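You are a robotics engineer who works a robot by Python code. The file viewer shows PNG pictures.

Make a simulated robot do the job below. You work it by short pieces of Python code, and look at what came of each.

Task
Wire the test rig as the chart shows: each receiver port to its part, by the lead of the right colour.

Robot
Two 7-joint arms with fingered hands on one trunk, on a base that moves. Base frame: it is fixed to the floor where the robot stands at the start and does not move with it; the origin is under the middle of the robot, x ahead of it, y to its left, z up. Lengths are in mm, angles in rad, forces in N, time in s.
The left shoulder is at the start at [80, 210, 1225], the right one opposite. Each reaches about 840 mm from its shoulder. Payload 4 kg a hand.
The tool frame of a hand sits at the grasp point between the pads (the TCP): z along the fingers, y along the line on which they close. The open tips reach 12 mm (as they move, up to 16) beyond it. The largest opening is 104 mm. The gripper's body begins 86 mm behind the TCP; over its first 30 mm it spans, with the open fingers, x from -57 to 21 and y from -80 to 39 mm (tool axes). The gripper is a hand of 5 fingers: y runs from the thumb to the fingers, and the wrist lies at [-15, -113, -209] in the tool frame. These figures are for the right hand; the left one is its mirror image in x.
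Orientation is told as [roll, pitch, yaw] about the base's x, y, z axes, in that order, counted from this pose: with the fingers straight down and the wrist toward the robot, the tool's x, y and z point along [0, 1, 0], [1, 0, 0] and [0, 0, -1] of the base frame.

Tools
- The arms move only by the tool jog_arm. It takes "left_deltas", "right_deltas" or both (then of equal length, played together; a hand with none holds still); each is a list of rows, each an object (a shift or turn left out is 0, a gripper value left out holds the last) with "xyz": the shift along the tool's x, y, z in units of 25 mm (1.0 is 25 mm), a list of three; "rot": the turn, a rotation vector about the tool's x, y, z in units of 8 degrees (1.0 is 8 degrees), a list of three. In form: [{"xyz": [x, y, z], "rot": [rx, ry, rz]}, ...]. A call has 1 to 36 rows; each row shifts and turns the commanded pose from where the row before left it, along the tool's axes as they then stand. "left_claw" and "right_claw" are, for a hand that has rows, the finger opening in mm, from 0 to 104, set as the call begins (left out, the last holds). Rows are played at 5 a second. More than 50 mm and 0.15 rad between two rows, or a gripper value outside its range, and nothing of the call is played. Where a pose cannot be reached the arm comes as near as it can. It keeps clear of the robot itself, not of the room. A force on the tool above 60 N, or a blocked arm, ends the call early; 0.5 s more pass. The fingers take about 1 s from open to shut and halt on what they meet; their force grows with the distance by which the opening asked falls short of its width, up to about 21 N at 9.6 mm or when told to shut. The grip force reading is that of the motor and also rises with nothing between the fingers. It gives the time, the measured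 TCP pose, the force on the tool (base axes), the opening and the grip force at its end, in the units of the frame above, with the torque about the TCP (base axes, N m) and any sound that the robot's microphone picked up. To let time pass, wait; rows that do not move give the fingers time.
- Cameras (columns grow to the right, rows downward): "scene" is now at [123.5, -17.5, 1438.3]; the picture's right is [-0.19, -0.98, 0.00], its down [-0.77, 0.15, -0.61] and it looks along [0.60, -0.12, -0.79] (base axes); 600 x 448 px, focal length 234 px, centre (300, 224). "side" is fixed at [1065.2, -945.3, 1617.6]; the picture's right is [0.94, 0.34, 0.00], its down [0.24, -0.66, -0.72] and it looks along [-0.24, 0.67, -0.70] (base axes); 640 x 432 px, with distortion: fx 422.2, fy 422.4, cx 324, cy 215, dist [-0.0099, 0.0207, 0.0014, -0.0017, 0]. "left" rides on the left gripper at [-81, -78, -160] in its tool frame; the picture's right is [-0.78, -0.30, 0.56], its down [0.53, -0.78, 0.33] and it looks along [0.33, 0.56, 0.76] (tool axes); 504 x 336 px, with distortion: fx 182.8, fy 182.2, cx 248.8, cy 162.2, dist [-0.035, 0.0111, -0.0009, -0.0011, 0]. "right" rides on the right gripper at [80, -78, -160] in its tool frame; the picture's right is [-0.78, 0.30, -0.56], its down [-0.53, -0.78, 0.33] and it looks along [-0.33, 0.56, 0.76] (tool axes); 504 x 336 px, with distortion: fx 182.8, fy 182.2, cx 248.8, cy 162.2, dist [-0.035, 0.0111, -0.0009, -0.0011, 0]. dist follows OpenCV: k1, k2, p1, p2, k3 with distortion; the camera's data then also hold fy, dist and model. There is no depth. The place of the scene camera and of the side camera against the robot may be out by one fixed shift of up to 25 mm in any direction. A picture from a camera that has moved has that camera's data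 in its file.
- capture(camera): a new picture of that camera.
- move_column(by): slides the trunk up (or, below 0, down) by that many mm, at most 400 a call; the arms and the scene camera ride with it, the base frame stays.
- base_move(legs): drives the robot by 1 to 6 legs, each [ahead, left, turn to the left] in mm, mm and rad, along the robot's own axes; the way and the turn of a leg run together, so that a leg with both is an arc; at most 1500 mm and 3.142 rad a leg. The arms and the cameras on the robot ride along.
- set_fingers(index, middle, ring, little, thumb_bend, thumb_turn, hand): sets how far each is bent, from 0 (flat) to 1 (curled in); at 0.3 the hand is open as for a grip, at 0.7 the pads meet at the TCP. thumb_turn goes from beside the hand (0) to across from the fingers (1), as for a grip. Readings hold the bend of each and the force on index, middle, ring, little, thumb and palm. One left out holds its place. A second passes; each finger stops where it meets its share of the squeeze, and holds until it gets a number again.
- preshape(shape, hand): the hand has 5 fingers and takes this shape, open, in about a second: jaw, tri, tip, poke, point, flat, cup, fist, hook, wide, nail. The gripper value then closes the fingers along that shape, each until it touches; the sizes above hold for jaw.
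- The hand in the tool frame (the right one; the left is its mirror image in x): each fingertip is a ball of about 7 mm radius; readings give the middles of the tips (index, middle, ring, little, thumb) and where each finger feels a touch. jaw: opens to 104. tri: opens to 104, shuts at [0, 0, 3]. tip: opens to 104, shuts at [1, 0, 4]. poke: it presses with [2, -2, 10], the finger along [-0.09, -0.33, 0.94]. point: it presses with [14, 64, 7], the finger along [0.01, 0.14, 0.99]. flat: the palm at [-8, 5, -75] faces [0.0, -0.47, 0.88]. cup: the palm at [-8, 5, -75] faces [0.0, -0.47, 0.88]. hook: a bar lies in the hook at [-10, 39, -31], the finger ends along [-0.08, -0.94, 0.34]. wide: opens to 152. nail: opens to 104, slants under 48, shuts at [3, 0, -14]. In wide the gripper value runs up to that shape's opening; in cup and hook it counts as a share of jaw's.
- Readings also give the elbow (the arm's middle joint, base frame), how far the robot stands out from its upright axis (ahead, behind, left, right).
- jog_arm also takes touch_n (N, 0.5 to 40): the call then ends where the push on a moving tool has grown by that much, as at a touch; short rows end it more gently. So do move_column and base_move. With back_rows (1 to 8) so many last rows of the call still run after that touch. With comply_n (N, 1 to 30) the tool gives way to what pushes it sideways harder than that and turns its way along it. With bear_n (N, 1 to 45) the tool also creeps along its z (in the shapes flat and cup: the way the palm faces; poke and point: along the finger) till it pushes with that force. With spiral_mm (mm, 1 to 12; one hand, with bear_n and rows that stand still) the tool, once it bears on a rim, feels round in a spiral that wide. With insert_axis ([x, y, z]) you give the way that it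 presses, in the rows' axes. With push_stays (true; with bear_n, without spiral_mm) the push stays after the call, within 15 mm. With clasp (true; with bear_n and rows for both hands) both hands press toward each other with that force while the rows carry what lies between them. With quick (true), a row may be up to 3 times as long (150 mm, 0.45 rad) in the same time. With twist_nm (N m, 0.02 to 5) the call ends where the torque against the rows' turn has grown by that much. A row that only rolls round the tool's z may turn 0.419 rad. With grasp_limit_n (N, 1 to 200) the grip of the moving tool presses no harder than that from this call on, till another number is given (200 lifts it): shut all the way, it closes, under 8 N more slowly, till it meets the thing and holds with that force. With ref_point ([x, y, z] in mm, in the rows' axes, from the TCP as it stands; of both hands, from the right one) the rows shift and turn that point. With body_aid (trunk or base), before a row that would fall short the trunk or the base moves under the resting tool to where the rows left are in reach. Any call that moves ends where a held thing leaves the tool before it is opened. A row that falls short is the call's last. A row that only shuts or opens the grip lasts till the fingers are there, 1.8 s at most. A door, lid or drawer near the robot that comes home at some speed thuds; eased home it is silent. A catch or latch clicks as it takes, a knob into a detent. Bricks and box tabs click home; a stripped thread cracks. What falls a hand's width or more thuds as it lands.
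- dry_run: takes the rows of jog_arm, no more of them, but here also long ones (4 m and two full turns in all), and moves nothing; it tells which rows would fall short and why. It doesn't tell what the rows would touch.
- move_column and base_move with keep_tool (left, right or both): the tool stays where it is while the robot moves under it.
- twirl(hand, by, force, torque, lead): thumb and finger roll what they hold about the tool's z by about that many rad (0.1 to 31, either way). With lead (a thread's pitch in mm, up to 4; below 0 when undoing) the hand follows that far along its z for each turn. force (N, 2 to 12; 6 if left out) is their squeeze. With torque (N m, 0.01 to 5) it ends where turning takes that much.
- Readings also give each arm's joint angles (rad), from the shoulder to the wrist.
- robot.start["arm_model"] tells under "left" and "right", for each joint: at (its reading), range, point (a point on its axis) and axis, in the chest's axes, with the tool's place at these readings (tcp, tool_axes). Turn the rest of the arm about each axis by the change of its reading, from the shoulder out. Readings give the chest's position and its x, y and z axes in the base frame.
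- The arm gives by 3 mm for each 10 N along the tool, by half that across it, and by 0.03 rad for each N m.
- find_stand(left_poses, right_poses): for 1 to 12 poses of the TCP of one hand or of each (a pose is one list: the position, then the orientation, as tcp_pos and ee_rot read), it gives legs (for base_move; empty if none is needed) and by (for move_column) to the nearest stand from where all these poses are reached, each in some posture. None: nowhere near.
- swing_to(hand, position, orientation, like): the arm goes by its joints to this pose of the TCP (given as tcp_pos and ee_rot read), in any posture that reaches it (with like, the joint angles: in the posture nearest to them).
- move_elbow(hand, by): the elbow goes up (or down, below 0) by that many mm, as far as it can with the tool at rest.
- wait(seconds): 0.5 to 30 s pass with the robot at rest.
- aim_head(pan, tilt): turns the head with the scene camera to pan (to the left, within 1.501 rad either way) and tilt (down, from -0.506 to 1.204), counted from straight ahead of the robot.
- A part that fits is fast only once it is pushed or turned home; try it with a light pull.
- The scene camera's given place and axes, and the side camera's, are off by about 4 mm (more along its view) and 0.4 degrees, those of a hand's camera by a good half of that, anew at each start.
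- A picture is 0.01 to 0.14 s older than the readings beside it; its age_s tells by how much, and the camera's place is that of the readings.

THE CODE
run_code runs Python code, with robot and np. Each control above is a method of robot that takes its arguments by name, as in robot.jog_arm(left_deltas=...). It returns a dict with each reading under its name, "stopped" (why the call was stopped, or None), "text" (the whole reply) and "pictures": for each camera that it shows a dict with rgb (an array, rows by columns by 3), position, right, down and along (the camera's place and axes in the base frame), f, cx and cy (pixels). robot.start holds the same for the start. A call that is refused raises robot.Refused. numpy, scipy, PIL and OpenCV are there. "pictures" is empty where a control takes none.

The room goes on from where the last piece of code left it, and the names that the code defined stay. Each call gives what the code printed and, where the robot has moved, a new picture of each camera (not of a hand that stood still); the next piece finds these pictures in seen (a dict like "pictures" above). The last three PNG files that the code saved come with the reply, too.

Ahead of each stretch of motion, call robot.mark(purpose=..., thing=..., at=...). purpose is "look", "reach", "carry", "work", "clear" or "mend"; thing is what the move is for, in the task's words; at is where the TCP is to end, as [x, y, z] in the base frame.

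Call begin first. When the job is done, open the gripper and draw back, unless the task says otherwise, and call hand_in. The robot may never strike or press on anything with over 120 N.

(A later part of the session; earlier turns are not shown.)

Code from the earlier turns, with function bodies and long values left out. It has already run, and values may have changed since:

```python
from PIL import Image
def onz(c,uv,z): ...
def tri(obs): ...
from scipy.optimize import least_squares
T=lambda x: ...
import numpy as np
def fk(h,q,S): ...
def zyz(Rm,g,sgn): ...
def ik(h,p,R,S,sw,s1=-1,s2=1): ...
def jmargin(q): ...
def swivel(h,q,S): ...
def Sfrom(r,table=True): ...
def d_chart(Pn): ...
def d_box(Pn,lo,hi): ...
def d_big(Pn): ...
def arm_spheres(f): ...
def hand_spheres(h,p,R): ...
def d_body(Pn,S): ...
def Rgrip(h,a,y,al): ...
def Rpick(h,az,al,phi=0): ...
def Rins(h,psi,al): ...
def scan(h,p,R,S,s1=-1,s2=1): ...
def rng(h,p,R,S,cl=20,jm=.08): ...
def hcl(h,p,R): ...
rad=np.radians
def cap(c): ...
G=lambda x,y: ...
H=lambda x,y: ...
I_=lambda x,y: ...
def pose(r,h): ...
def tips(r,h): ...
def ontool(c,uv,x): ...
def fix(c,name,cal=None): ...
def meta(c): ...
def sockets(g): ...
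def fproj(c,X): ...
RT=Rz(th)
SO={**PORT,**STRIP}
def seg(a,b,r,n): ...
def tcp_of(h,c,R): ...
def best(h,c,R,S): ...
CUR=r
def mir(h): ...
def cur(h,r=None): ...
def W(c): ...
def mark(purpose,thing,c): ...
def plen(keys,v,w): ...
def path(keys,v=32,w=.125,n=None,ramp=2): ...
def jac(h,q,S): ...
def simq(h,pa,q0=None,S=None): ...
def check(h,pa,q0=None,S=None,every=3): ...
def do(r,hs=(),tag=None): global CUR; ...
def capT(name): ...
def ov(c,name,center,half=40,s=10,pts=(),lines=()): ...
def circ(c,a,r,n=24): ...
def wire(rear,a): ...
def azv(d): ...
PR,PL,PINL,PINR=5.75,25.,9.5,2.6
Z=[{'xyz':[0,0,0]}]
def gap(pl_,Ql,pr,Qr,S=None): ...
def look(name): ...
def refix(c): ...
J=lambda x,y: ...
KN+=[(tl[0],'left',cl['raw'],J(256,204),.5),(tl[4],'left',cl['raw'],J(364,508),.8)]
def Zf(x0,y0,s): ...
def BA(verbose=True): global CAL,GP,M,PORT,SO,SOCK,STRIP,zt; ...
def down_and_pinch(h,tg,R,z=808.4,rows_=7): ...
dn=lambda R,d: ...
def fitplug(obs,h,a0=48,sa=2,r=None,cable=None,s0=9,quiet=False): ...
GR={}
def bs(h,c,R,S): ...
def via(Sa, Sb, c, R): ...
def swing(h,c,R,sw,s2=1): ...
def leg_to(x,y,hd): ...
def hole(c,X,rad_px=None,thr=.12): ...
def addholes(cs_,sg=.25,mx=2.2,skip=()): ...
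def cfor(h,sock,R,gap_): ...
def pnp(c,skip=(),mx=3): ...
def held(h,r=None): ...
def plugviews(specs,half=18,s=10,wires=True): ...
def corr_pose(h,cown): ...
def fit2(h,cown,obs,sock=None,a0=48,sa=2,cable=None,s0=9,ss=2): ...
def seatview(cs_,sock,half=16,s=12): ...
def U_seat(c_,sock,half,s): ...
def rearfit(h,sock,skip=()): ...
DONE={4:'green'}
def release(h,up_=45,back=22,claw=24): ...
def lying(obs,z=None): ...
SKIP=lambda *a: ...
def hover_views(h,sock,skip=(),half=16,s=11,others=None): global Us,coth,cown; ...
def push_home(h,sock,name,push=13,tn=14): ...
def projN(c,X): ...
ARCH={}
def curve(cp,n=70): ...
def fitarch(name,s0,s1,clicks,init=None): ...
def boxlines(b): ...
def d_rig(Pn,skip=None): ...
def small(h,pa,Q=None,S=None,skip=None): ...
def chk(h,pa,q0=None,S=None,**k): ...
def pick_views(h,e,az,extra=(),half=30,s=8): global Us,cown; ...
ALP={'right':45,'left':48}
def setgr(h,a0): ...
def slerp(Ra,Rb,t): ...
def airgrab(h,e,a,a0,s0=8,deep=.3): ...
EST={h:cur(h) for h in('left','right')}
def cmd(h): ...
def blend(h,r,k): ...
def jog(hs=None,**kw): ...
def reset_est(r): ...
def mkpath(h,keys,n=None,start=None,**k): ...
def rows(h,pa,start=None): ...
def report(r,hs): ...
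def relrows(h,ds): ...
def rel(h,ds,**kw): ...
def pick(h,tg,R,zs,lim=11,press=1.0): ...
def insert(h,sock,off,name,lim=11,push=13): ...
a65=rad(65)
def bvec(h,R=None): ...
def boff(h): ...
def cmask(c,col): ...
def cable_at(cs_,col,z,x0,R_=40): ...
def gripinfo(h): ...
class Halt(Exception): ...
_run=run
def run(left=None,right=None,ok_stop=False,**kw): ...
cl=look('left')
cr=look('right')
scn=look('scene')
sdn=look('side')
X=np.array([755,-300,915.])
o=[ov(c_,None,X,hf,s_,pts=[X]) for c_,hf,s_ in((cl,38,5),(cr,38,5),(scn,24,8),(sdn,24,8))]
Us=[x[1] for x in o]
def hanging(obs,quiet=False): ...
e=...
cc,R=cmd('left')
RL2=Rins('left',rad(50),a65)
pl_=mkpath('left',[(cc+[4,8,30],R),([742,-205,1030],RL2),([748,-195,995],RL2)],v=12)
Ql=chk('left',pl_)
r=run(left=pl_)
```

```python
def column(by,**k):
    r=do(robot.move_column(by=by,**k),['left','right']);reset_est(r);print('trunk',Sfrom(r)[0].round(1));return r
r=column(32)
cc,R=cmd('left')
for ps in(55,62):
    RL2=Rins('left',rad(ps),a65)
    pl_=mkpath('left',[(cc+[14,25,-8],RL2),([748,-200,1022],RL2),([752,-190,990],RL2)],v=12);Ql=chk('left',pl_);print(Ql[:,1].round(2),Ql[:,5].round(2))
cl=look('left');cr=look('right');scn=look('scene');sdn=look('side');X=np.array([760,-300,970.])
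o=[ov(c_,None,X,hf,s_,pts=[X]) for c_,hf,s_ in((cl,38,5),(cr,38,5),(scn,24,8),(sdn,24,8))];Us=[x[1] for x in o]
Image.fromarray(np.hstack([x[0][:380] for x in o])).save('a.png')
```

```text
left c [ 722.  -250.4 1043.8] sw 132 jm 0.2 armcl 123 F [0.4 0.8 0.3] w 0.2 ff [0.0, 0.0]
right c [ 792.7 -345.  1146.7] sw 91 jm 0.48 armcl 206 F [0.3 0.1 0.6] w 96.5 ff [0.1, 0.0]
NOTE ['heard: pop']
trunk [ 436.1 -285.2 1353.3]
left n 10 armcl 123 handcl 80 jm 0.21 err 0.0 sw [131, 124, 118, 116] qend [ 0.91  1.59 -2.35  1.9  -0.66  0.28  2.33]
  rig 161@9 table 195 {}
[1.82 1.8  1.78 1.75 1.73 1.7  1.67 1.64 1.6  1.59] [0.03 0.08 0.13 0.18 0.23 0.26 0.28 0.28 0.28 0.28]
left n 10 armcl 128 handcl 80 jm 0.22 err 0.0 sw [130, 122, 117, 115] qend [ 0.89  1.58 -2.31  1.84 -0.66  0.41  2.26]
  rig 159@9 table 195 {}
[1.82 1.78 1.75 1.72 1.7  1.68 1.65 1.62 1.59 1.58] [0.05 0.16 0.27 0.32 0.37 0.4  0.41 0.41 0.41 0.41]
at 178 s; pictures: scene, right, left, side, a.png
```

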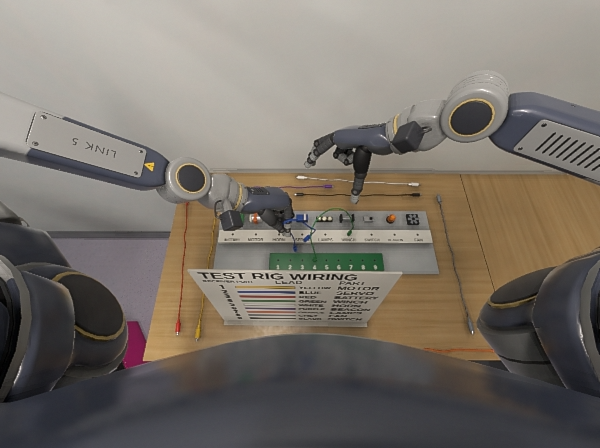

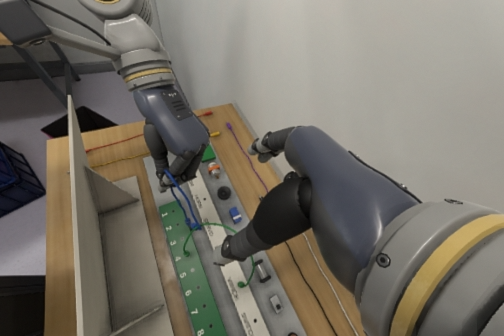

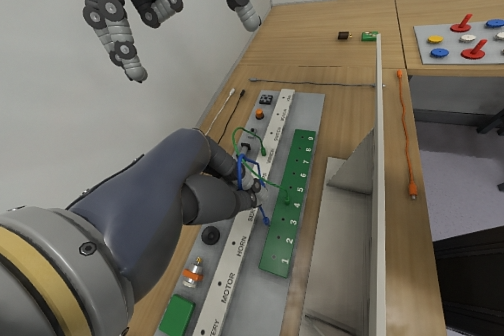

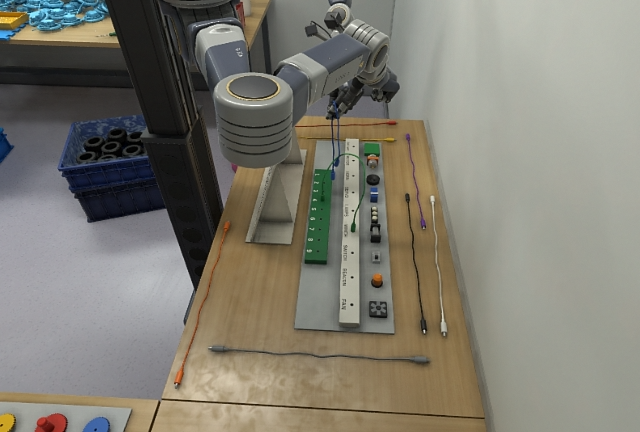

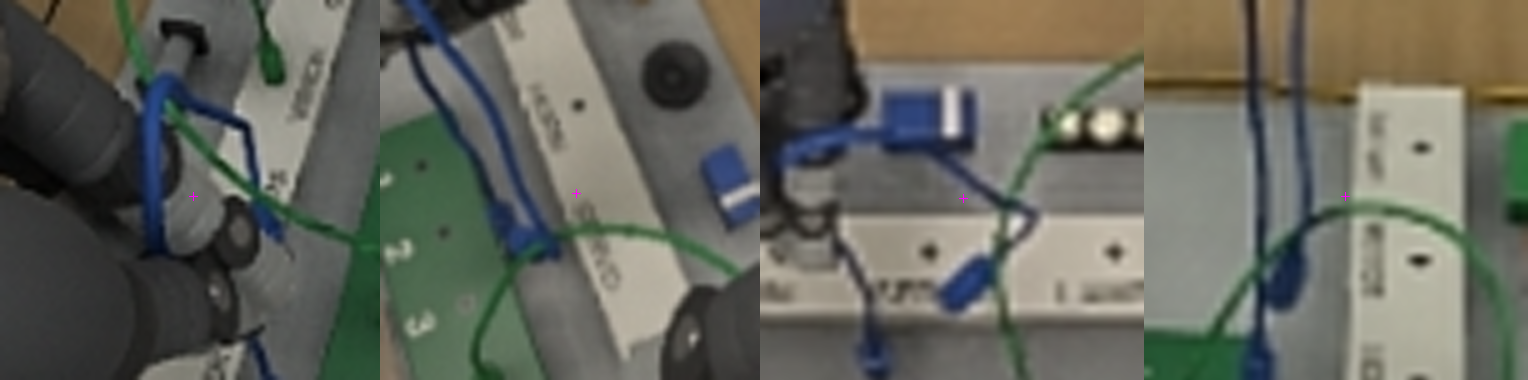

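```python
DONE.pop(2)
cc,R=cmd('left');RL2=Rins('left',rad(55),a65)
pl_=mkpath('left',[(cc+[12,-36,-4],RL2)],v=9);Ql=chk('left',pl_);print(Ql[:,1].round(2),gap(pl_,Ql,[cur('right')],[np.array(CUR['right_joint angles'])]))
mark('mend','blue lead',cc+[12,-36,70])
r=run(left=pl_)
r=column(80,touch_n=2.5)
cl=look('left');cr=look('right');scn=look('scene');sdn=look('side');X=np.array([760,-320,1010.])
o=[ov(c_,None,X,hf,s_) for c_,hf,s_ in((cl,48,4),(cr,48,4),(scn,32,6),(sdn,48,4))];Us=[x[1] for x in o]
Image.fromarray(np.hstack([x[0][:384] for x in o])).save('a.png')
```

```text
left n 7 armcl 125 handcl 79 jm 0.2 err 0.0 sw [132, 134, 136] qend [ 0.5   1.82 -2.36  2.04 -0.49 -0.02  2.6 ]
  rig 199@6 table 245 {}
[1.83 1.83 1.83 1.83 1.83 1.83 1.82] 37
left c [ 732.2 -284.7 1040.3] sw 136 jm 0.2 armcl 132 F [-0.5  0.4 -0.5] w 0.2 ff [0.0, 0.1]
  err {'left': [-1.8, 1.7, 0.5]}
left c [ 732.1 -285.9 1120.4] sw 136 jm 0.2 armcl 193 F [-0.5  0.9 -0.6] w 0.2 ff [0.0, 0.0]
right c [ 791.5 -344.3 1228.2] sw 91 jm 0.48 armcl 206 F [-0.3 -0.2 -1. ] w 96.5 ff [0.1, 0.1]
trunk [ 435.7 -284.6 1433.3]
at 187 s; pictures: scene, right, left, side, a.png
```

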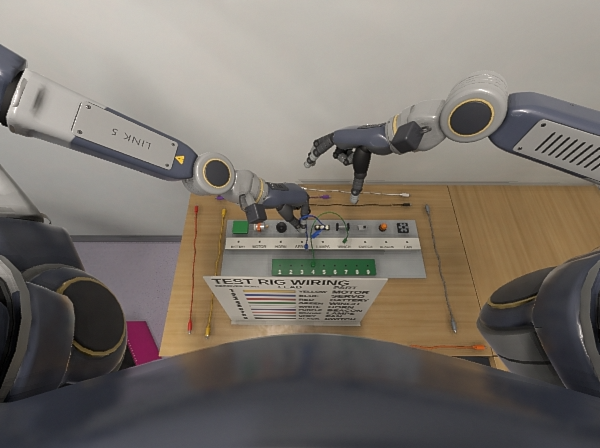

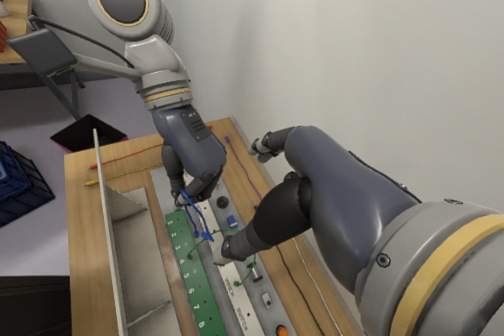

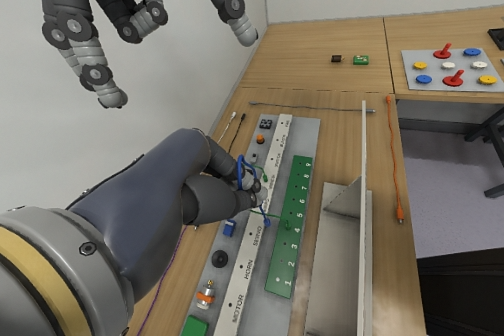

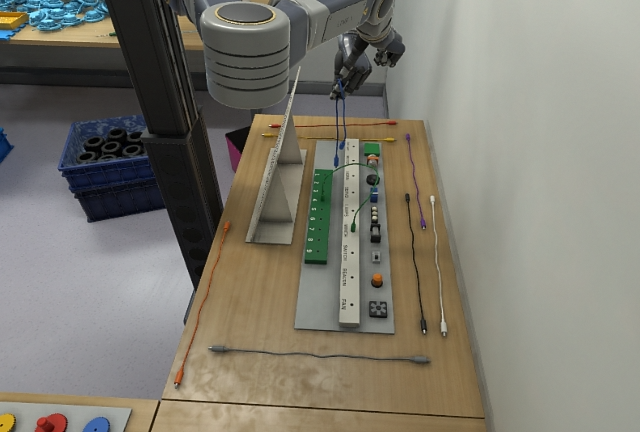

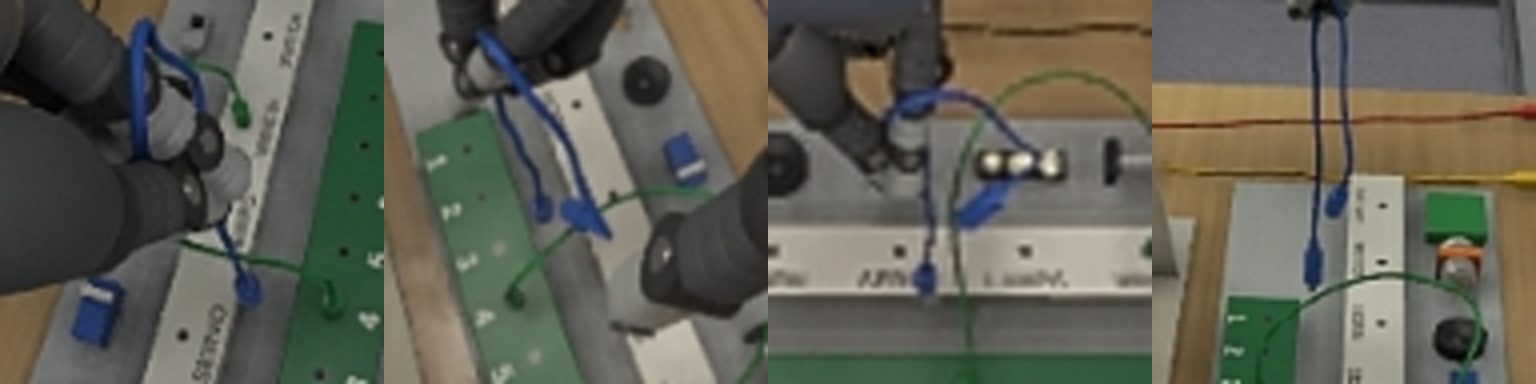

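```python
X=T(tri([(cr,Us[1](200,218)),(scn,Us[2](218,207)),(sdn,Us[3](185,200))])[0]);print(X)
o=[ov(c_,None,X,hf,s_) for c_,hf,s_ in((cr,16,12),(scn,16,12),(sdn,16,12),(cl,24,8))];Us=[x[1] for x in o]
Image.fromarray(np.hstack([x[0] for x in o])).save('a.png')
```

```text
[ 755.35 -329.96 1013.32]
at 187 s; pictures: a.png
```

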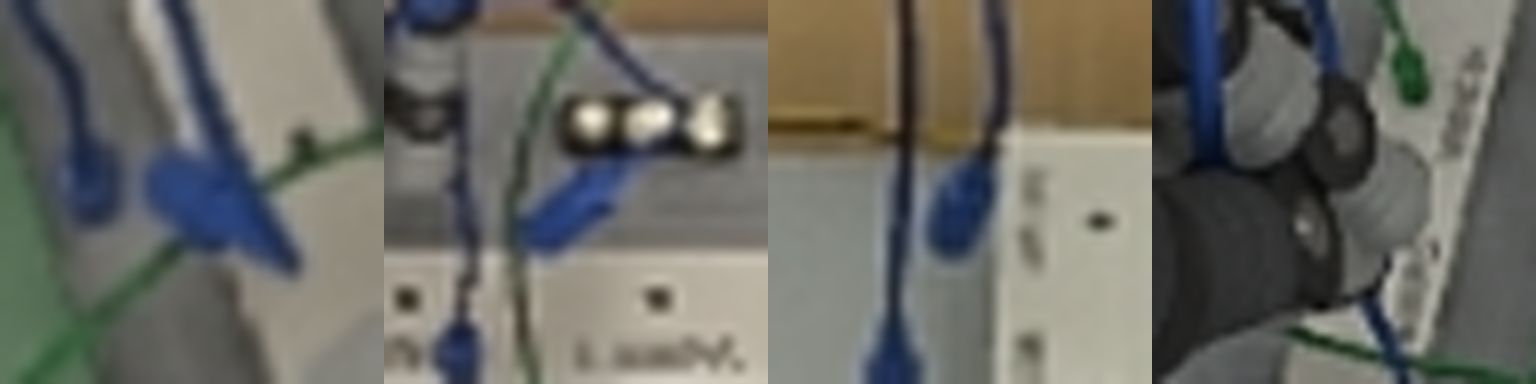

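```python
e,a=hanging([(cr,Us[0](218,216),Us[0](178,182),.5),(scn,Us[1](212,192),Us[1](163,234),.5),(sdn,Us[2](204,182),Us[2](180,238),.5)])
def bfull(h,R,a0): return R@(np.array([np.sin(rad(a0)),0,np.cos(rad(a0))])*mir(h))
RR=Rgrip('right',a,Rins('right',rad(35),0)[:,1],rad(67));b=bfull('right',RR,67);tg=e+a*6.5;pre=tg-b*26
pr=mkpath('right',[(pre-b*35+[10,-15,50],RR),(pre,RR)],v=25);Qr=chk('right',pr)
print(gap([cur('left')],[np.array(CUR['left_joint angles'])],pr+[(tg,RR)],np.vstack([Qr,Qr[-1:]])))
mark('mend','blue lead',tg)
r=run(right=pr,right_claw=26)
def air_views(h,e,a,cams_=('own','other','scene','side')):
    global CV,Us
    o_='left' if h=='right' else 'right';CV=[look({'own':h,'other':o_}.get(n,n)) for n in cams_]
    o=[ov(c_,None,e+a*10,*((32,6) if i==0 else (16,12)),lines=wire(e,a)[:2],pts=T(tips(CUR,h))[[0,1,4]]) for i,c_ in enumerate(CV)];Us=[x[1] for x in o]
    Image.fromarray(np.hstack([x[0] for x in o])).save('a.png')
air_views('right',e,a,('own','scene','side'))
```

```text
rear [ 756.2 -332.9 1021.8] a [-0.13  0.45 -0.88] res [-0.4 -0.3 -0.7  0.5  0.5 -0.3 -0.3  0.   0.1  0.1  1.1  0.  -0.1  0.5]
right n 13 armcl 86 handcl 95 jm 0.3 err 0.0 sw [89, 72, 57, 50, 50] qend [ 1.57  0.72 -2.16  1.54  1.98 -0.75 -0.7 ]
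  rig 147@12 table 191 {}
37
right c [ 768.6 -348.3 1003.6] sw 50 jm 0.29 armcl 85 F [ 0.1 -0.2 -0.2] w 27.5 ff [0.1, 0.0]
  err {'right': [-0.1, 0.8, -0.8]}
at 190 s; pictures: scene, right, side, a.png
```

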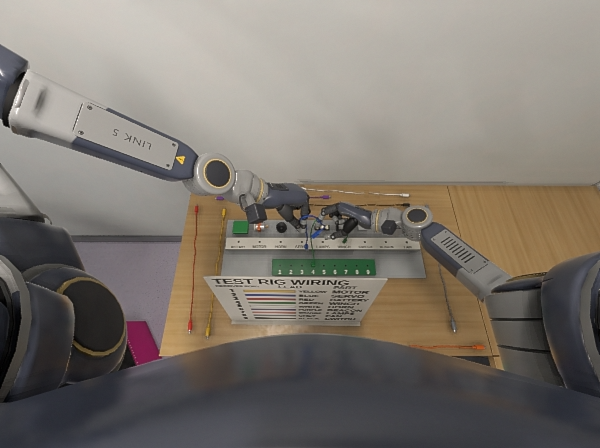

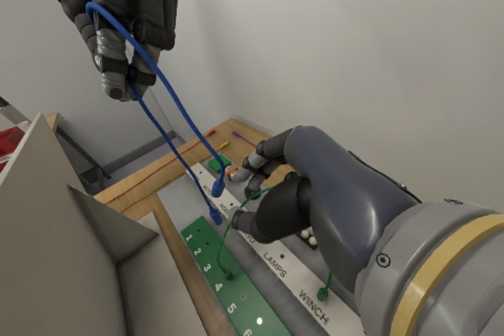

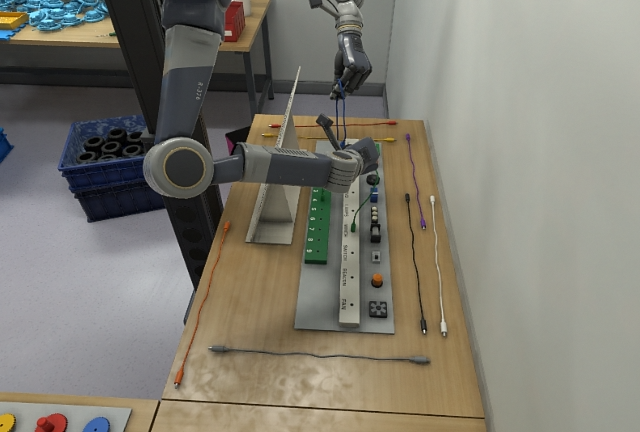

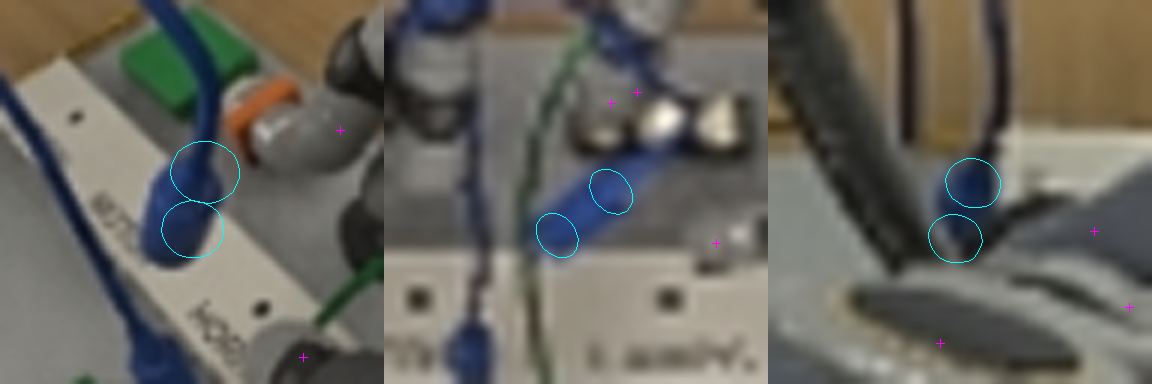

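```python
cr,scn,sdn=CV
tr=tips(CUR,'right')
KN=[k for k in KN if k[1]!='right']
KN+=[(tr[0],'right',cr['raw'],np.array(Us[0](325,131)),.25),(tr[4],'right',cr['raw'],np.array(Us[0](291,360)),.4)]
for k_ in DONE: SO_=None
addholes([cr,look('left')],mx=3,skip=SKIP())
SO_old={k:v.copy() for k,v in SO.items()}
s=BA();print(SO[2]-SO_old[2],SO['FAN']-SO_old['FAN'])
cr,scn,sdn=[refix(c_) for c_ in CV]
print([ (fproj(cr,tr[i])-KN[-2+j][3]).round(1) for j,i in enumerate((0,4))])
e,a=hanging([(cr,Us[0](188,186),Us[0](172,240),.3),(scn,Us[1](226,192),Us[1](175,236),.5),(sdn,Us[2](204,182),None,.5)])
```

```text
right 6 [-0.93  0.63]; left 12 [ 0.04 -0.01]; 
cost 122.9 n 458 zt 800.8 rig [ 293.37  791.33 -367.89  823.05   76.22  705.14 -368.04  822.86   38.11] 
 {'scene': [7.1, 5.3, 7.1, -5.6, -5.6, -0.2], 'side': [10.0, 2.4, 10.1, 0.6, -2.8, 4.8], 'left': [1.4, -1.3, 5.1, 1.5, 0.2, -3.5], 'right': [2.2, 4.6, 2.9, -2.7, -2.6, 3.2]}
[-0.13 -0.1  -0.54] [ 0.67 -0.47 -0.55]
[array([0.7, 0.1]), array([-0.1, -0.2])]
rear [ 754.5 -333.6 1020.8] a [-0.16  0.48 -0.86] res [ 0.3 -0.6  0.3 -0.2  0.5  1.2 -0.4  1.5 -1.5  0.7 -0.2  0.6]
at 190 s; pictures: none, as the robot has not moved
```

```python
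def airgrab(h,e,a,a0=67,s0=6.5,deep=.8,lim=12):
    cc,R=cmd(h);R2=Rgrip(h,a,R[:,1],rad(a0));b=bfull(h,R2,a0)
    tg=e+a*s0+b*deep-R2[:,1]*.5
    pa=mkpath(h,[(tg,R2)],v=7,w=.05,ramp=1.5);small(h,pa)
    r=run(**{h:pa})
    r=jog(**{h+'_deltas':Z*6,h+'_claw':0},grasp_limit_n=lim);gripinfo(h)
    ALP[h]=a0;at=np.array([-np.cos(rad(a0)),0,np.sin(rad(a0))]);GR[h]=((-at*s0+[0,-.5,0])*mir(h),at*mir(h))
    return r
def grip_views(h,others=('scene',)):
    global CV,Us
    o_='left' if h=='right' else 'right';CV=[look(h)]+[look({'other':o_}.get(n,n)) for n in others]
    im,Us=plugviews([(c_,h) for c_ in CV],16,11);im2,_=plugviews([(c_,h) for c_ in CV],16,11,False)
    Image.fromarray(np.hstack([im2,im])).save('a.png')
r=airgrab('right',e,a);grip_views('right')
```

```text
rig 148@0 table 192 {}
right c [ 752.9 -330.5 1014.8] sw 51 jm 0.27 armcl 71 F [ 0.5 -0.2 -0.2] w 27.5 ff [0.0, 0.0]
  err {'right': [0.3, -0.3, -0.7]}
right c [ 752.9 -330.5 1014.9] sw 51 jm 0.27 armcl 71 F [-0.7 -0.3  0. ] w 0.1 ff [0.0, 0.0]
  tips [[7.3, 3.2, 4.6], [-8.8, 1.5, 3.2], [-0.3, -3.6, 2.3]] touch None [0.0, 0.0, 0.0, 0.1, 0.0, 0.0]
at 195 s; pictures: scene, right, side, a.png
```

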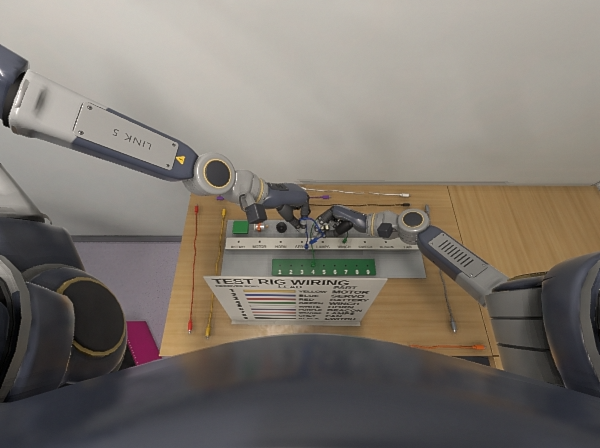

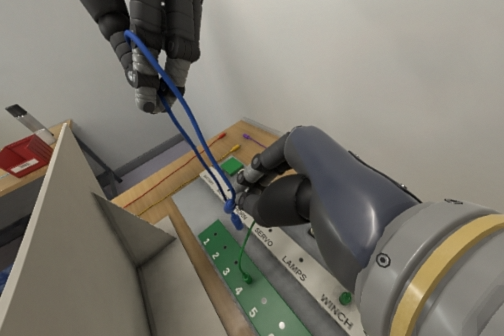

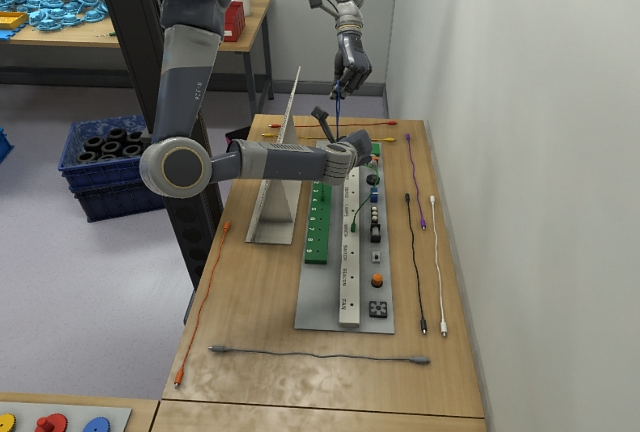

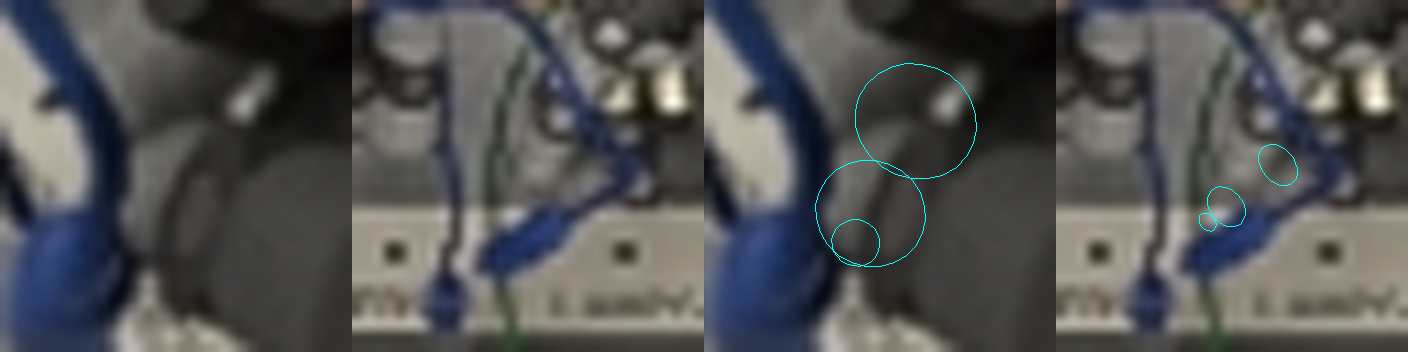

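```python
r=jog(right_deltas=Z*8,right_claw=30);gripinfo('right')
air_views('right',e,a,('own','other','scene','side'))
```

```text
right c [ 752.9 -330.5 1014.9] sw 51 jm 0.27 armcl 71 F [-0.  -0.5 -0.1] w 30.8 ff [0.0, 0.0]
  tips [[8.5, 21.5, 4.1], [-8.8, 22.5, 4.3], [-0.1, -22.4, 3.4]] touch None [0.0, 0.1, 0.0, 0.0, 0.0, 0.0]
at 198 s; pictures: scene, right, side, a.png
```

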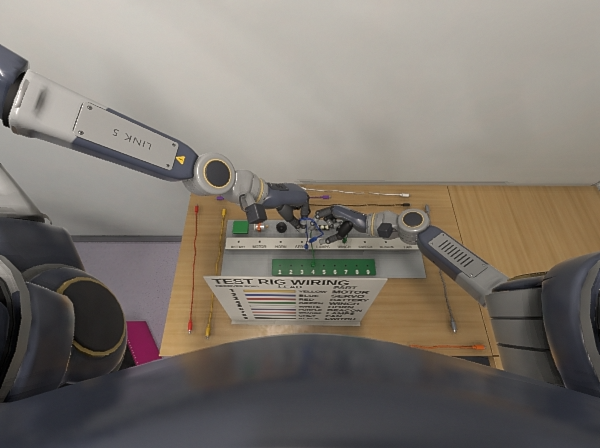

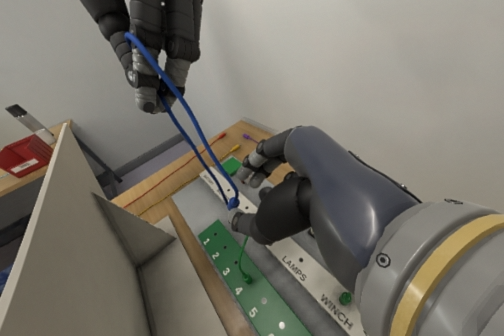

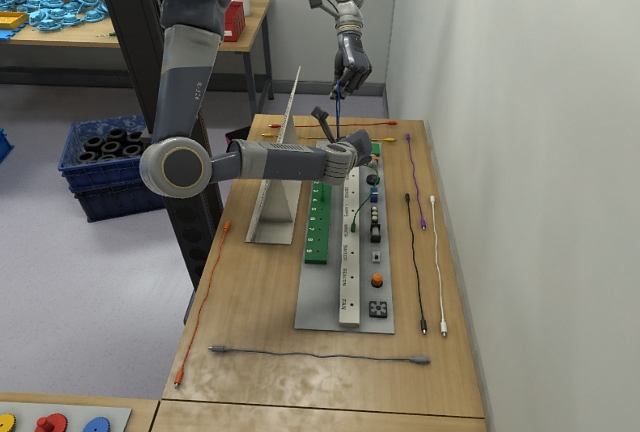

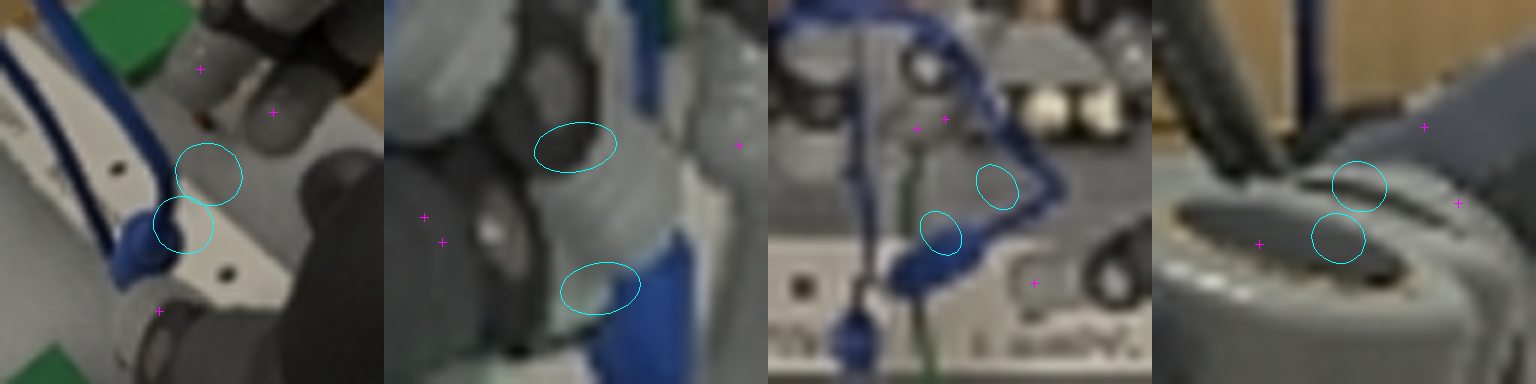

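```python
e,a=hanging([(CV[0],Us[0](150,240),Us[0](136,290),.5),(CV[2],Us[2](194,251),Us[2](138,281),.4)])
def airmove(h,e,a,a0=67,s0=6.5,deep=.8,**kw):
    cc,R=cmd(h);R2=Rgrip(h,a,R[:,1],rad(a0));b=bfull(h,R2,a0)
    tg=e+a*s0+b*deep-R2[:,1]*.5
    pa=mkpath(h,[(tg,R2)],v=7,w=.05,ramp=1.5);print('  move',(tg-cc).round(1),'hcl',int(hcl(h,tcp_of(h,tg,R2),R2)))
    ALP[h]=a0;at=np.array([-np.cos(rad(a0)),0,np.sin(rad(a0))]);GR[h]=((-at*s0+[0,-.5,0])*mir(h),at*mir(h))
    return run(**{h:pa},**kw)
cc,R=cmd('right');print(R.T@(e-cc))
r=airmove('right',e,a)
air_views('right',e,a,('own','other','scene'))
```

```text
rear [ 742.5 -325.8 1006.9] a [-0.14  0.43 -0.89] res [ 0.3 -0.2  0.9 -1.6 -0.3  0.8  1.   3.4 -0.2  0.5]
[-0.15 -7.4  11.81]
  move [-12.1   7.7 -13.7] hcl 65
right c [ 741.4 -323.  1001.6] sw 53 jm 0.26 armcl 55 F [ 1.4 -0.6 -0.4] w 30.8 ff [0.0, 0.1]
  err {'right': [0.7, -0.3, 0.3]}
at 199 s; pictures: scene, right, side, a.png
```

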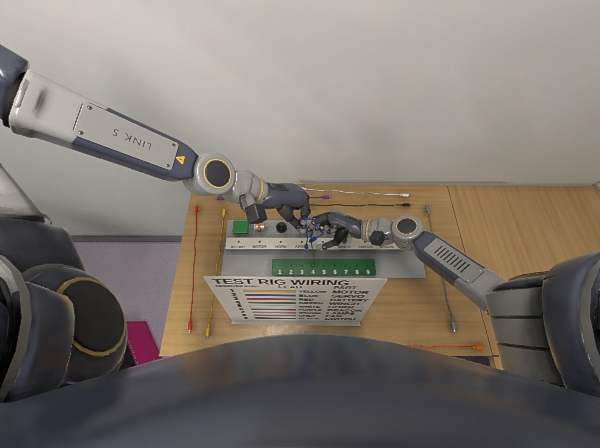

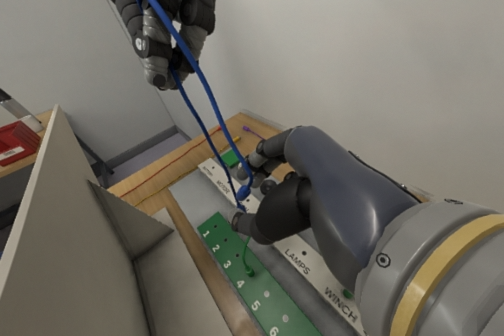

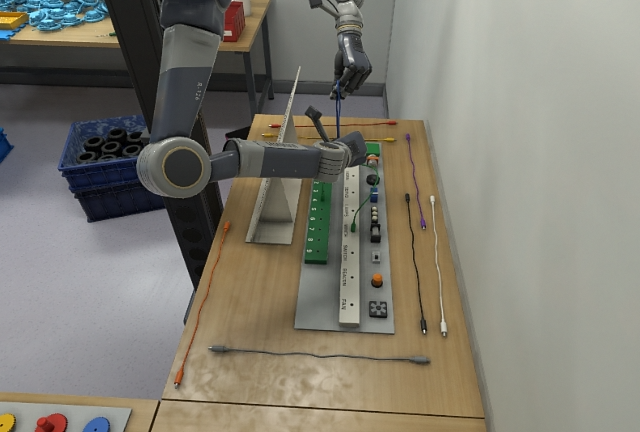

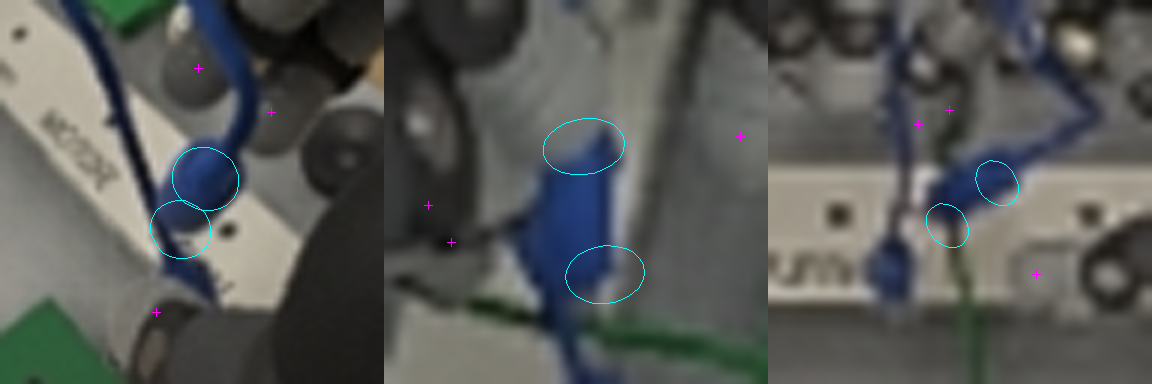

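```python
e,a=hanging([(CV[0],Us[0](208,172),Us[0](183,208),.3),(CV[2],Us[2](235,172),Us[2](180,205),.4),(CV[1],None,Us[1](186,272),.7)])
cc,R=cmd('right');print(R.T@(e-cc),R.T@a)
r=airmove('right',e,a,deep=1.2)
def close(h,lim=7,n=8):
    r=jog(**{h+'_deltas':Z*n,h+'_claw':0},grasp_limit_n=lim);gripinfo(h);return r
r=close('right');grip_views('right',('other',))
```

```text
rear [ 742.9 -327.  1009.3] a [-0.06  0.52 -0.85] res [ 0.2 -0.2  0.6 -0.5 -0.1  1.2 -1.   1.2  1.6 -0.4 -0.1  0.6]
[ 2.97  0.37 -8.66] [-0.36  0.12  0.93]
  move [ 0.6 -0.2  2.8] hcl 51
right c [ 741.8 -321.9 1003.3] sw 50 jm 0.14 armcl 46 F [ 0.   0.8 -0.1] w 30.8 ff [0.1, 0.1]
  err {'right': [0.3, 1.1, -1.0]}
right c [ 741.9 -321.9 1003.5] sw 50 jm 0.14 armcl 45 F [0.4 0.1 0.4] w 6.0 ff [2.0, 4.3]
  tips [[9.1, 6.9, 4.1], [-8.7, 8.0, 3.4], [-0.1, -13.6, 3.0]] touch [[5.2, 3.1, 2.4], [-4.2, 3.5, 5.7], None, None, [-0.1, -7.2, 2.8]] [2.0, 3.1, 0.0, 0.1, 4.3, 0.0]
at 203 s; pictures: scene, right, side, a.png
```

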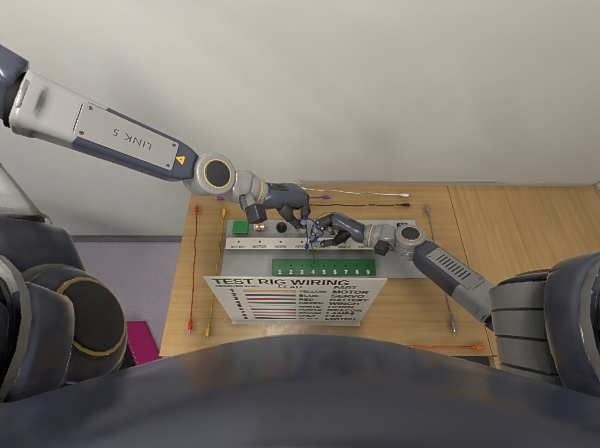

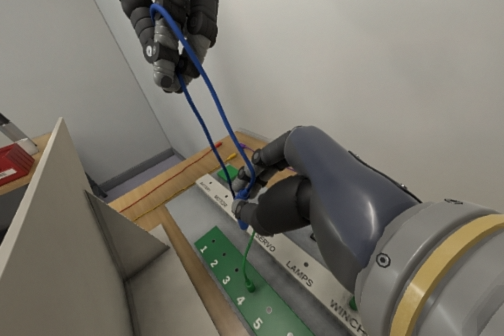

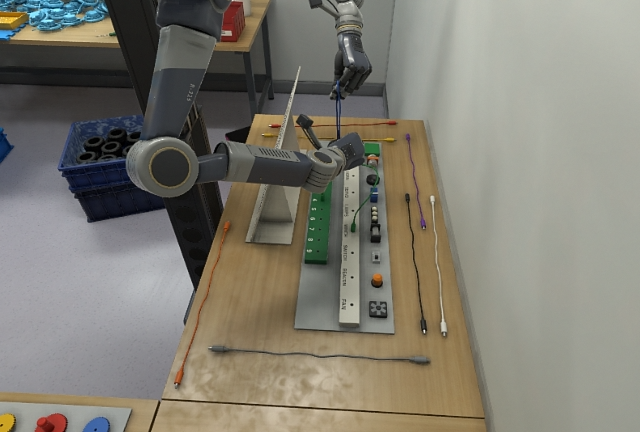

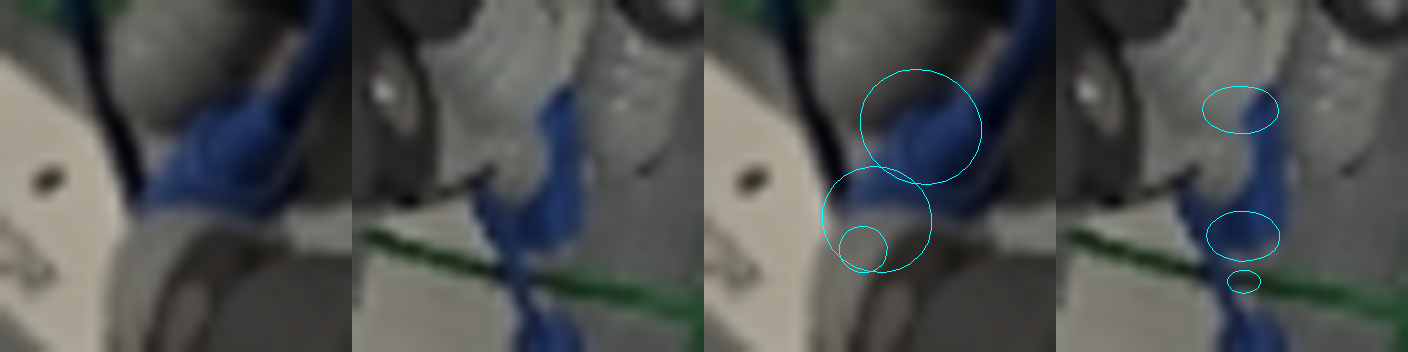

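```python
ALP['right']=80;at=np.array([-np.cos(rad(80)),0,np.sin(rad(80))]);GR['right']=((-at*6+[0,-2,0]),at)
RR=Rins('right',rad(40),rad(78));cc,R=cmd('right')
pr=mkpath('right',[(cc+[25,-25,30],slerp(R,RR,.4)),([800,-365,1110],RR),([795,-335,1165],RR)],v=18);Qr=chk('right',pr)
RL2=Rins('left',rad(55),a65)
pl_=mkpath('left',[([765,-240,1085],RL2),([778,-228,1035],RL2)],n=len(pr));Ql=chk('left',pl_);print(gap(pl_,Ql,pr,Qr),Ql[:,1].max(),Qr[:,1].max())
print([int(np.linalg.norm(a_[0]-b_[0])) for a_,b_ in zip(pl_,pr)])
```

```text
right n 13 armcl 50 handcl 55 jm 0.18 err 0.0 sw [51, 82, 84, 86, 86] qend [ 0.95  1.35 -1.76  2.17  1.05 -0.89  0.71]
  rig 156@0 table 194 {}
left n 13 armcl 163 handcl 96 jm 0.21 err 0.0 sw [135, 129, 124, 120, 118] qend [ 0.74  1.47 -2.36  1.74 -0.67  0.23  2.38]
  rig 209@12 table 240 {}
65 1.809153934055193 1.3509020914894696
[121, 118, 116, 115, 115, 119, 126, 134, 142, 150, 158, 166, 169]
at 203 s; pictures: none, as the robot has not moved
```

```python
mark('mend','blue lead',[795,-335,1165])
r=run(left=pl_,right=pr,grasp_limit_n=12)
ALP['left']=65;cc,R=cmd('left');b=bvec('left')
pl_=[(cc,R)]*4+mkpath('left',[(cc-b*25+[0,0,-5],R),(cc-b*40+[0,20,-70],R)],v=16);Ql=chk('left',pl_)
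r=run(left=pl_,left_claw=30);gripinfo('right')
r=do(robot.wait(seconds=1.0))
cl=look('left');cr=look('right');scn=look('scene');sdn=look('side');X=np.array([770,-280,860.])
o=[ov(c_,None,X,hf,s_,pts=[X]) for c_,hf,s_ in((cl,48,4),(cr,32,6),(scn,24,8),(sdn,24,8))];Us=[x[1] for x in o]
Image.fromarray(np.hstack([x[0][:384] for x in o])).save('a.png')
```

```text
left c [ 777.3 -227.5 1035.3] sw 120 jm 0.2 armcl 162 F [ 0.6 -0.6  0.2] w 0.2 ff [0.0, 0.1]
right c [ 793.8 -335.8 1165.4] sw 75 jm 0.38 armcl 234 F [-0.5 -0.  -0.2] w 4.7 ff [3.6, 7.4]
  err {'left': [-0.7, 0.5, 0.3], 'right': [-1.2, -0.8, 0.4]}
left n 13 armcl 163 handcl 127 jm 0.2 err 0.0 sw [119, 119, 115, 110, 106] qend [ 0.82  1.25 -2.31  1.43 -0.66  0.44  2.14]
  rig 140@12 table 170 {}
left c [ 812.4 -184.7  965. ] sw 108 jm 0.24 armcl 164 F [ 0.2 -0.5 -0.1] w 29.3 ff [0.1, 0.1]
  err {'left': [2.0, 0.2, -0.1]}
  tips [[9.2, 5.8, 3.7], [-8.0, 7.5, 4.8], [1.2, -10.8, 3.3]] touch [[4.7, 4.4, 2.3], [-4.7, 3.6, 5.8], None, None, [0.5, -6.3, 2.9]] [5.6, 7.1, 0.1, 0.0, 8.7, 0.0]
at 212 s; pictures: scene, right, left, side, a.png
```

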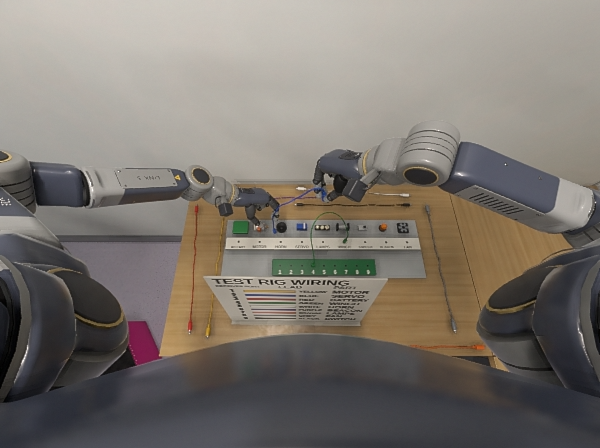

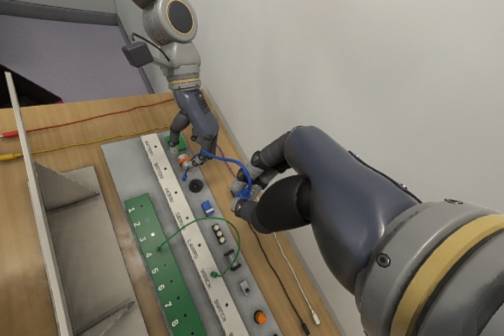

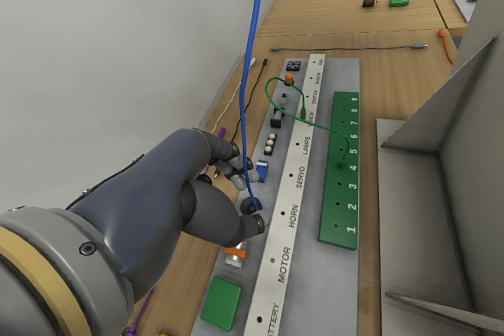

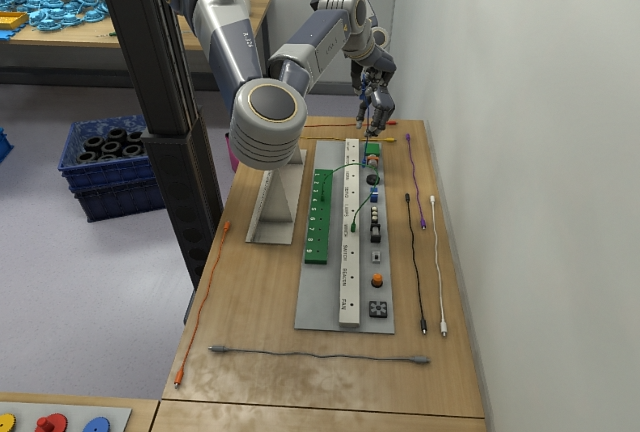

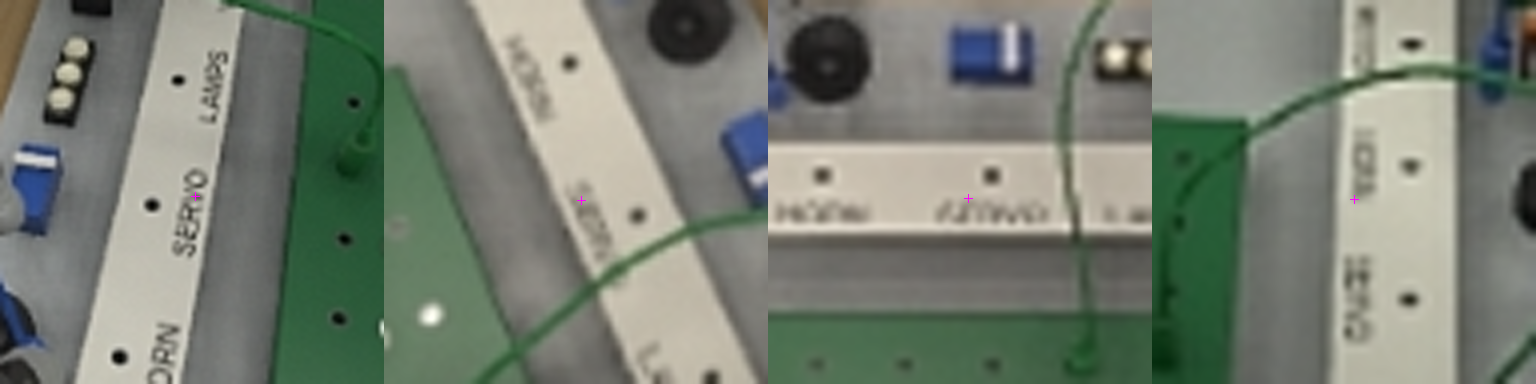

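```python
X=T(tri([(sdn,(364,160)),(scn,(276,230)),(cr,(185,177))])[0]);print(X)
o=[ov(c_,None,X,hf,s_) for c_,hf,s_ in((cl,24,8),(cr,16,12),(scn,16,12),(sdn,16,12))];Us=[x[1] for x in o]
Image.fromarray(np.hstack([x[0] for x in o])).save('a.png')
```

```text
[ 820.38 -200.29  871.36]
at 212 s; pictures: a.png
```

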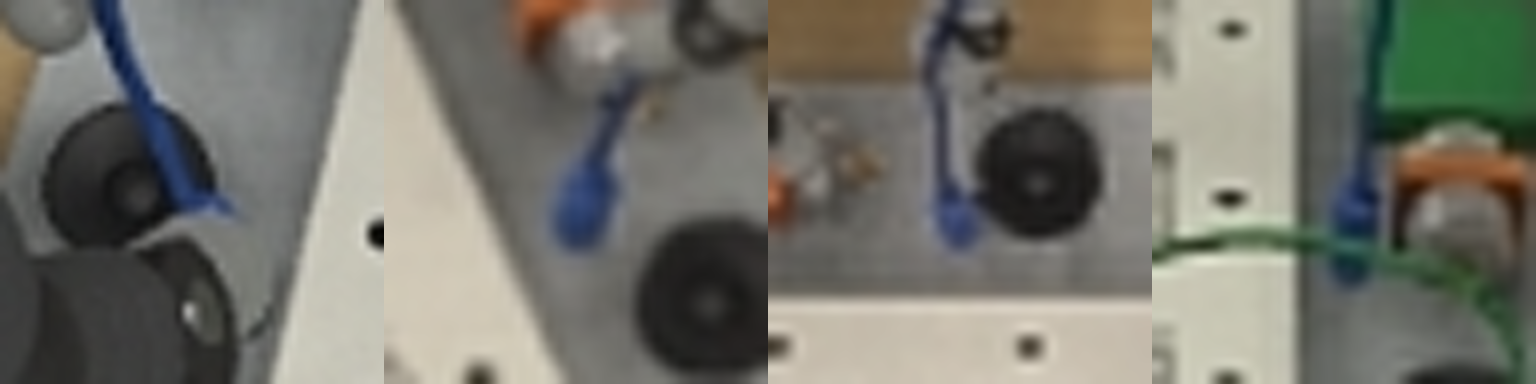

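```python
e,a=hanging([(cl,Us[0](200,222),None,.6),(cr,Us[1](205,190),Us[1](193,225),.5),(scn,Us[2](187,215),Us[2](190,230),.5),(sdn,Us[3](204,205),Us[3](199,272),.5)])
cc,R=cmd('left');cR,RR=cmd('right')
pl_=mkpath('left',[(np.array([818,-197,920]),R),(e+[0,0,12],R)],v=14);Ql=chk('left',pl_)
pr=mkpath('right',[(cR+[5,55,0],RR)],n=6);Qr=chk('right',pr);print(gap(pl_,Ql,pr,Qr))
r=run(left=pl_,right=pr)
air_views('left',e,a)
```

```text
rear [ 820.5 -196.2  867.5] a [ 0.06  0.11 -0.99] res [-0.3  0.4 -1.   0.9 -0.5 -0.2  0.8 -1.6  0.2 -0.  -0.1 -0.6  0.5  0.4  0.1  0.1]
left n 9 armcl 134 handcl 123 jm 0.24 err 0.0 sw [106, 102, 100] qend [ 0.73  0.98 -2.25  1.08 -0.65  0.52  1.95]
  rig 58@8 table 84 {}
right n 6 armcl 226 handcl 166 jm 0.39 err 0.0 sw [75, 75] qend [ 0.73  1.15 -1.63  2.11  0.89 -1.11  0.78]
  rig 334@1 table 371 {}
130
left c [ 821.7 -197.2  880.4] sw 101 jm 0.3 armcl 135 F [-0.9 -0.6  0.1] w 29.7 ff [0.0, 0.0]
right c [ 799.  -279.7 1166. ] sw 76 jm 0.45 armcl 229 F [-0.4  0.1 -0.3] w 1.3 ff [4.7, 8.8]
  err {'left': [1.3, -1.0, 1.0], 'right': [-0.4, 0.8, 0.7]}
at 215 s; pictures: scene, right, left, side, a.png
```

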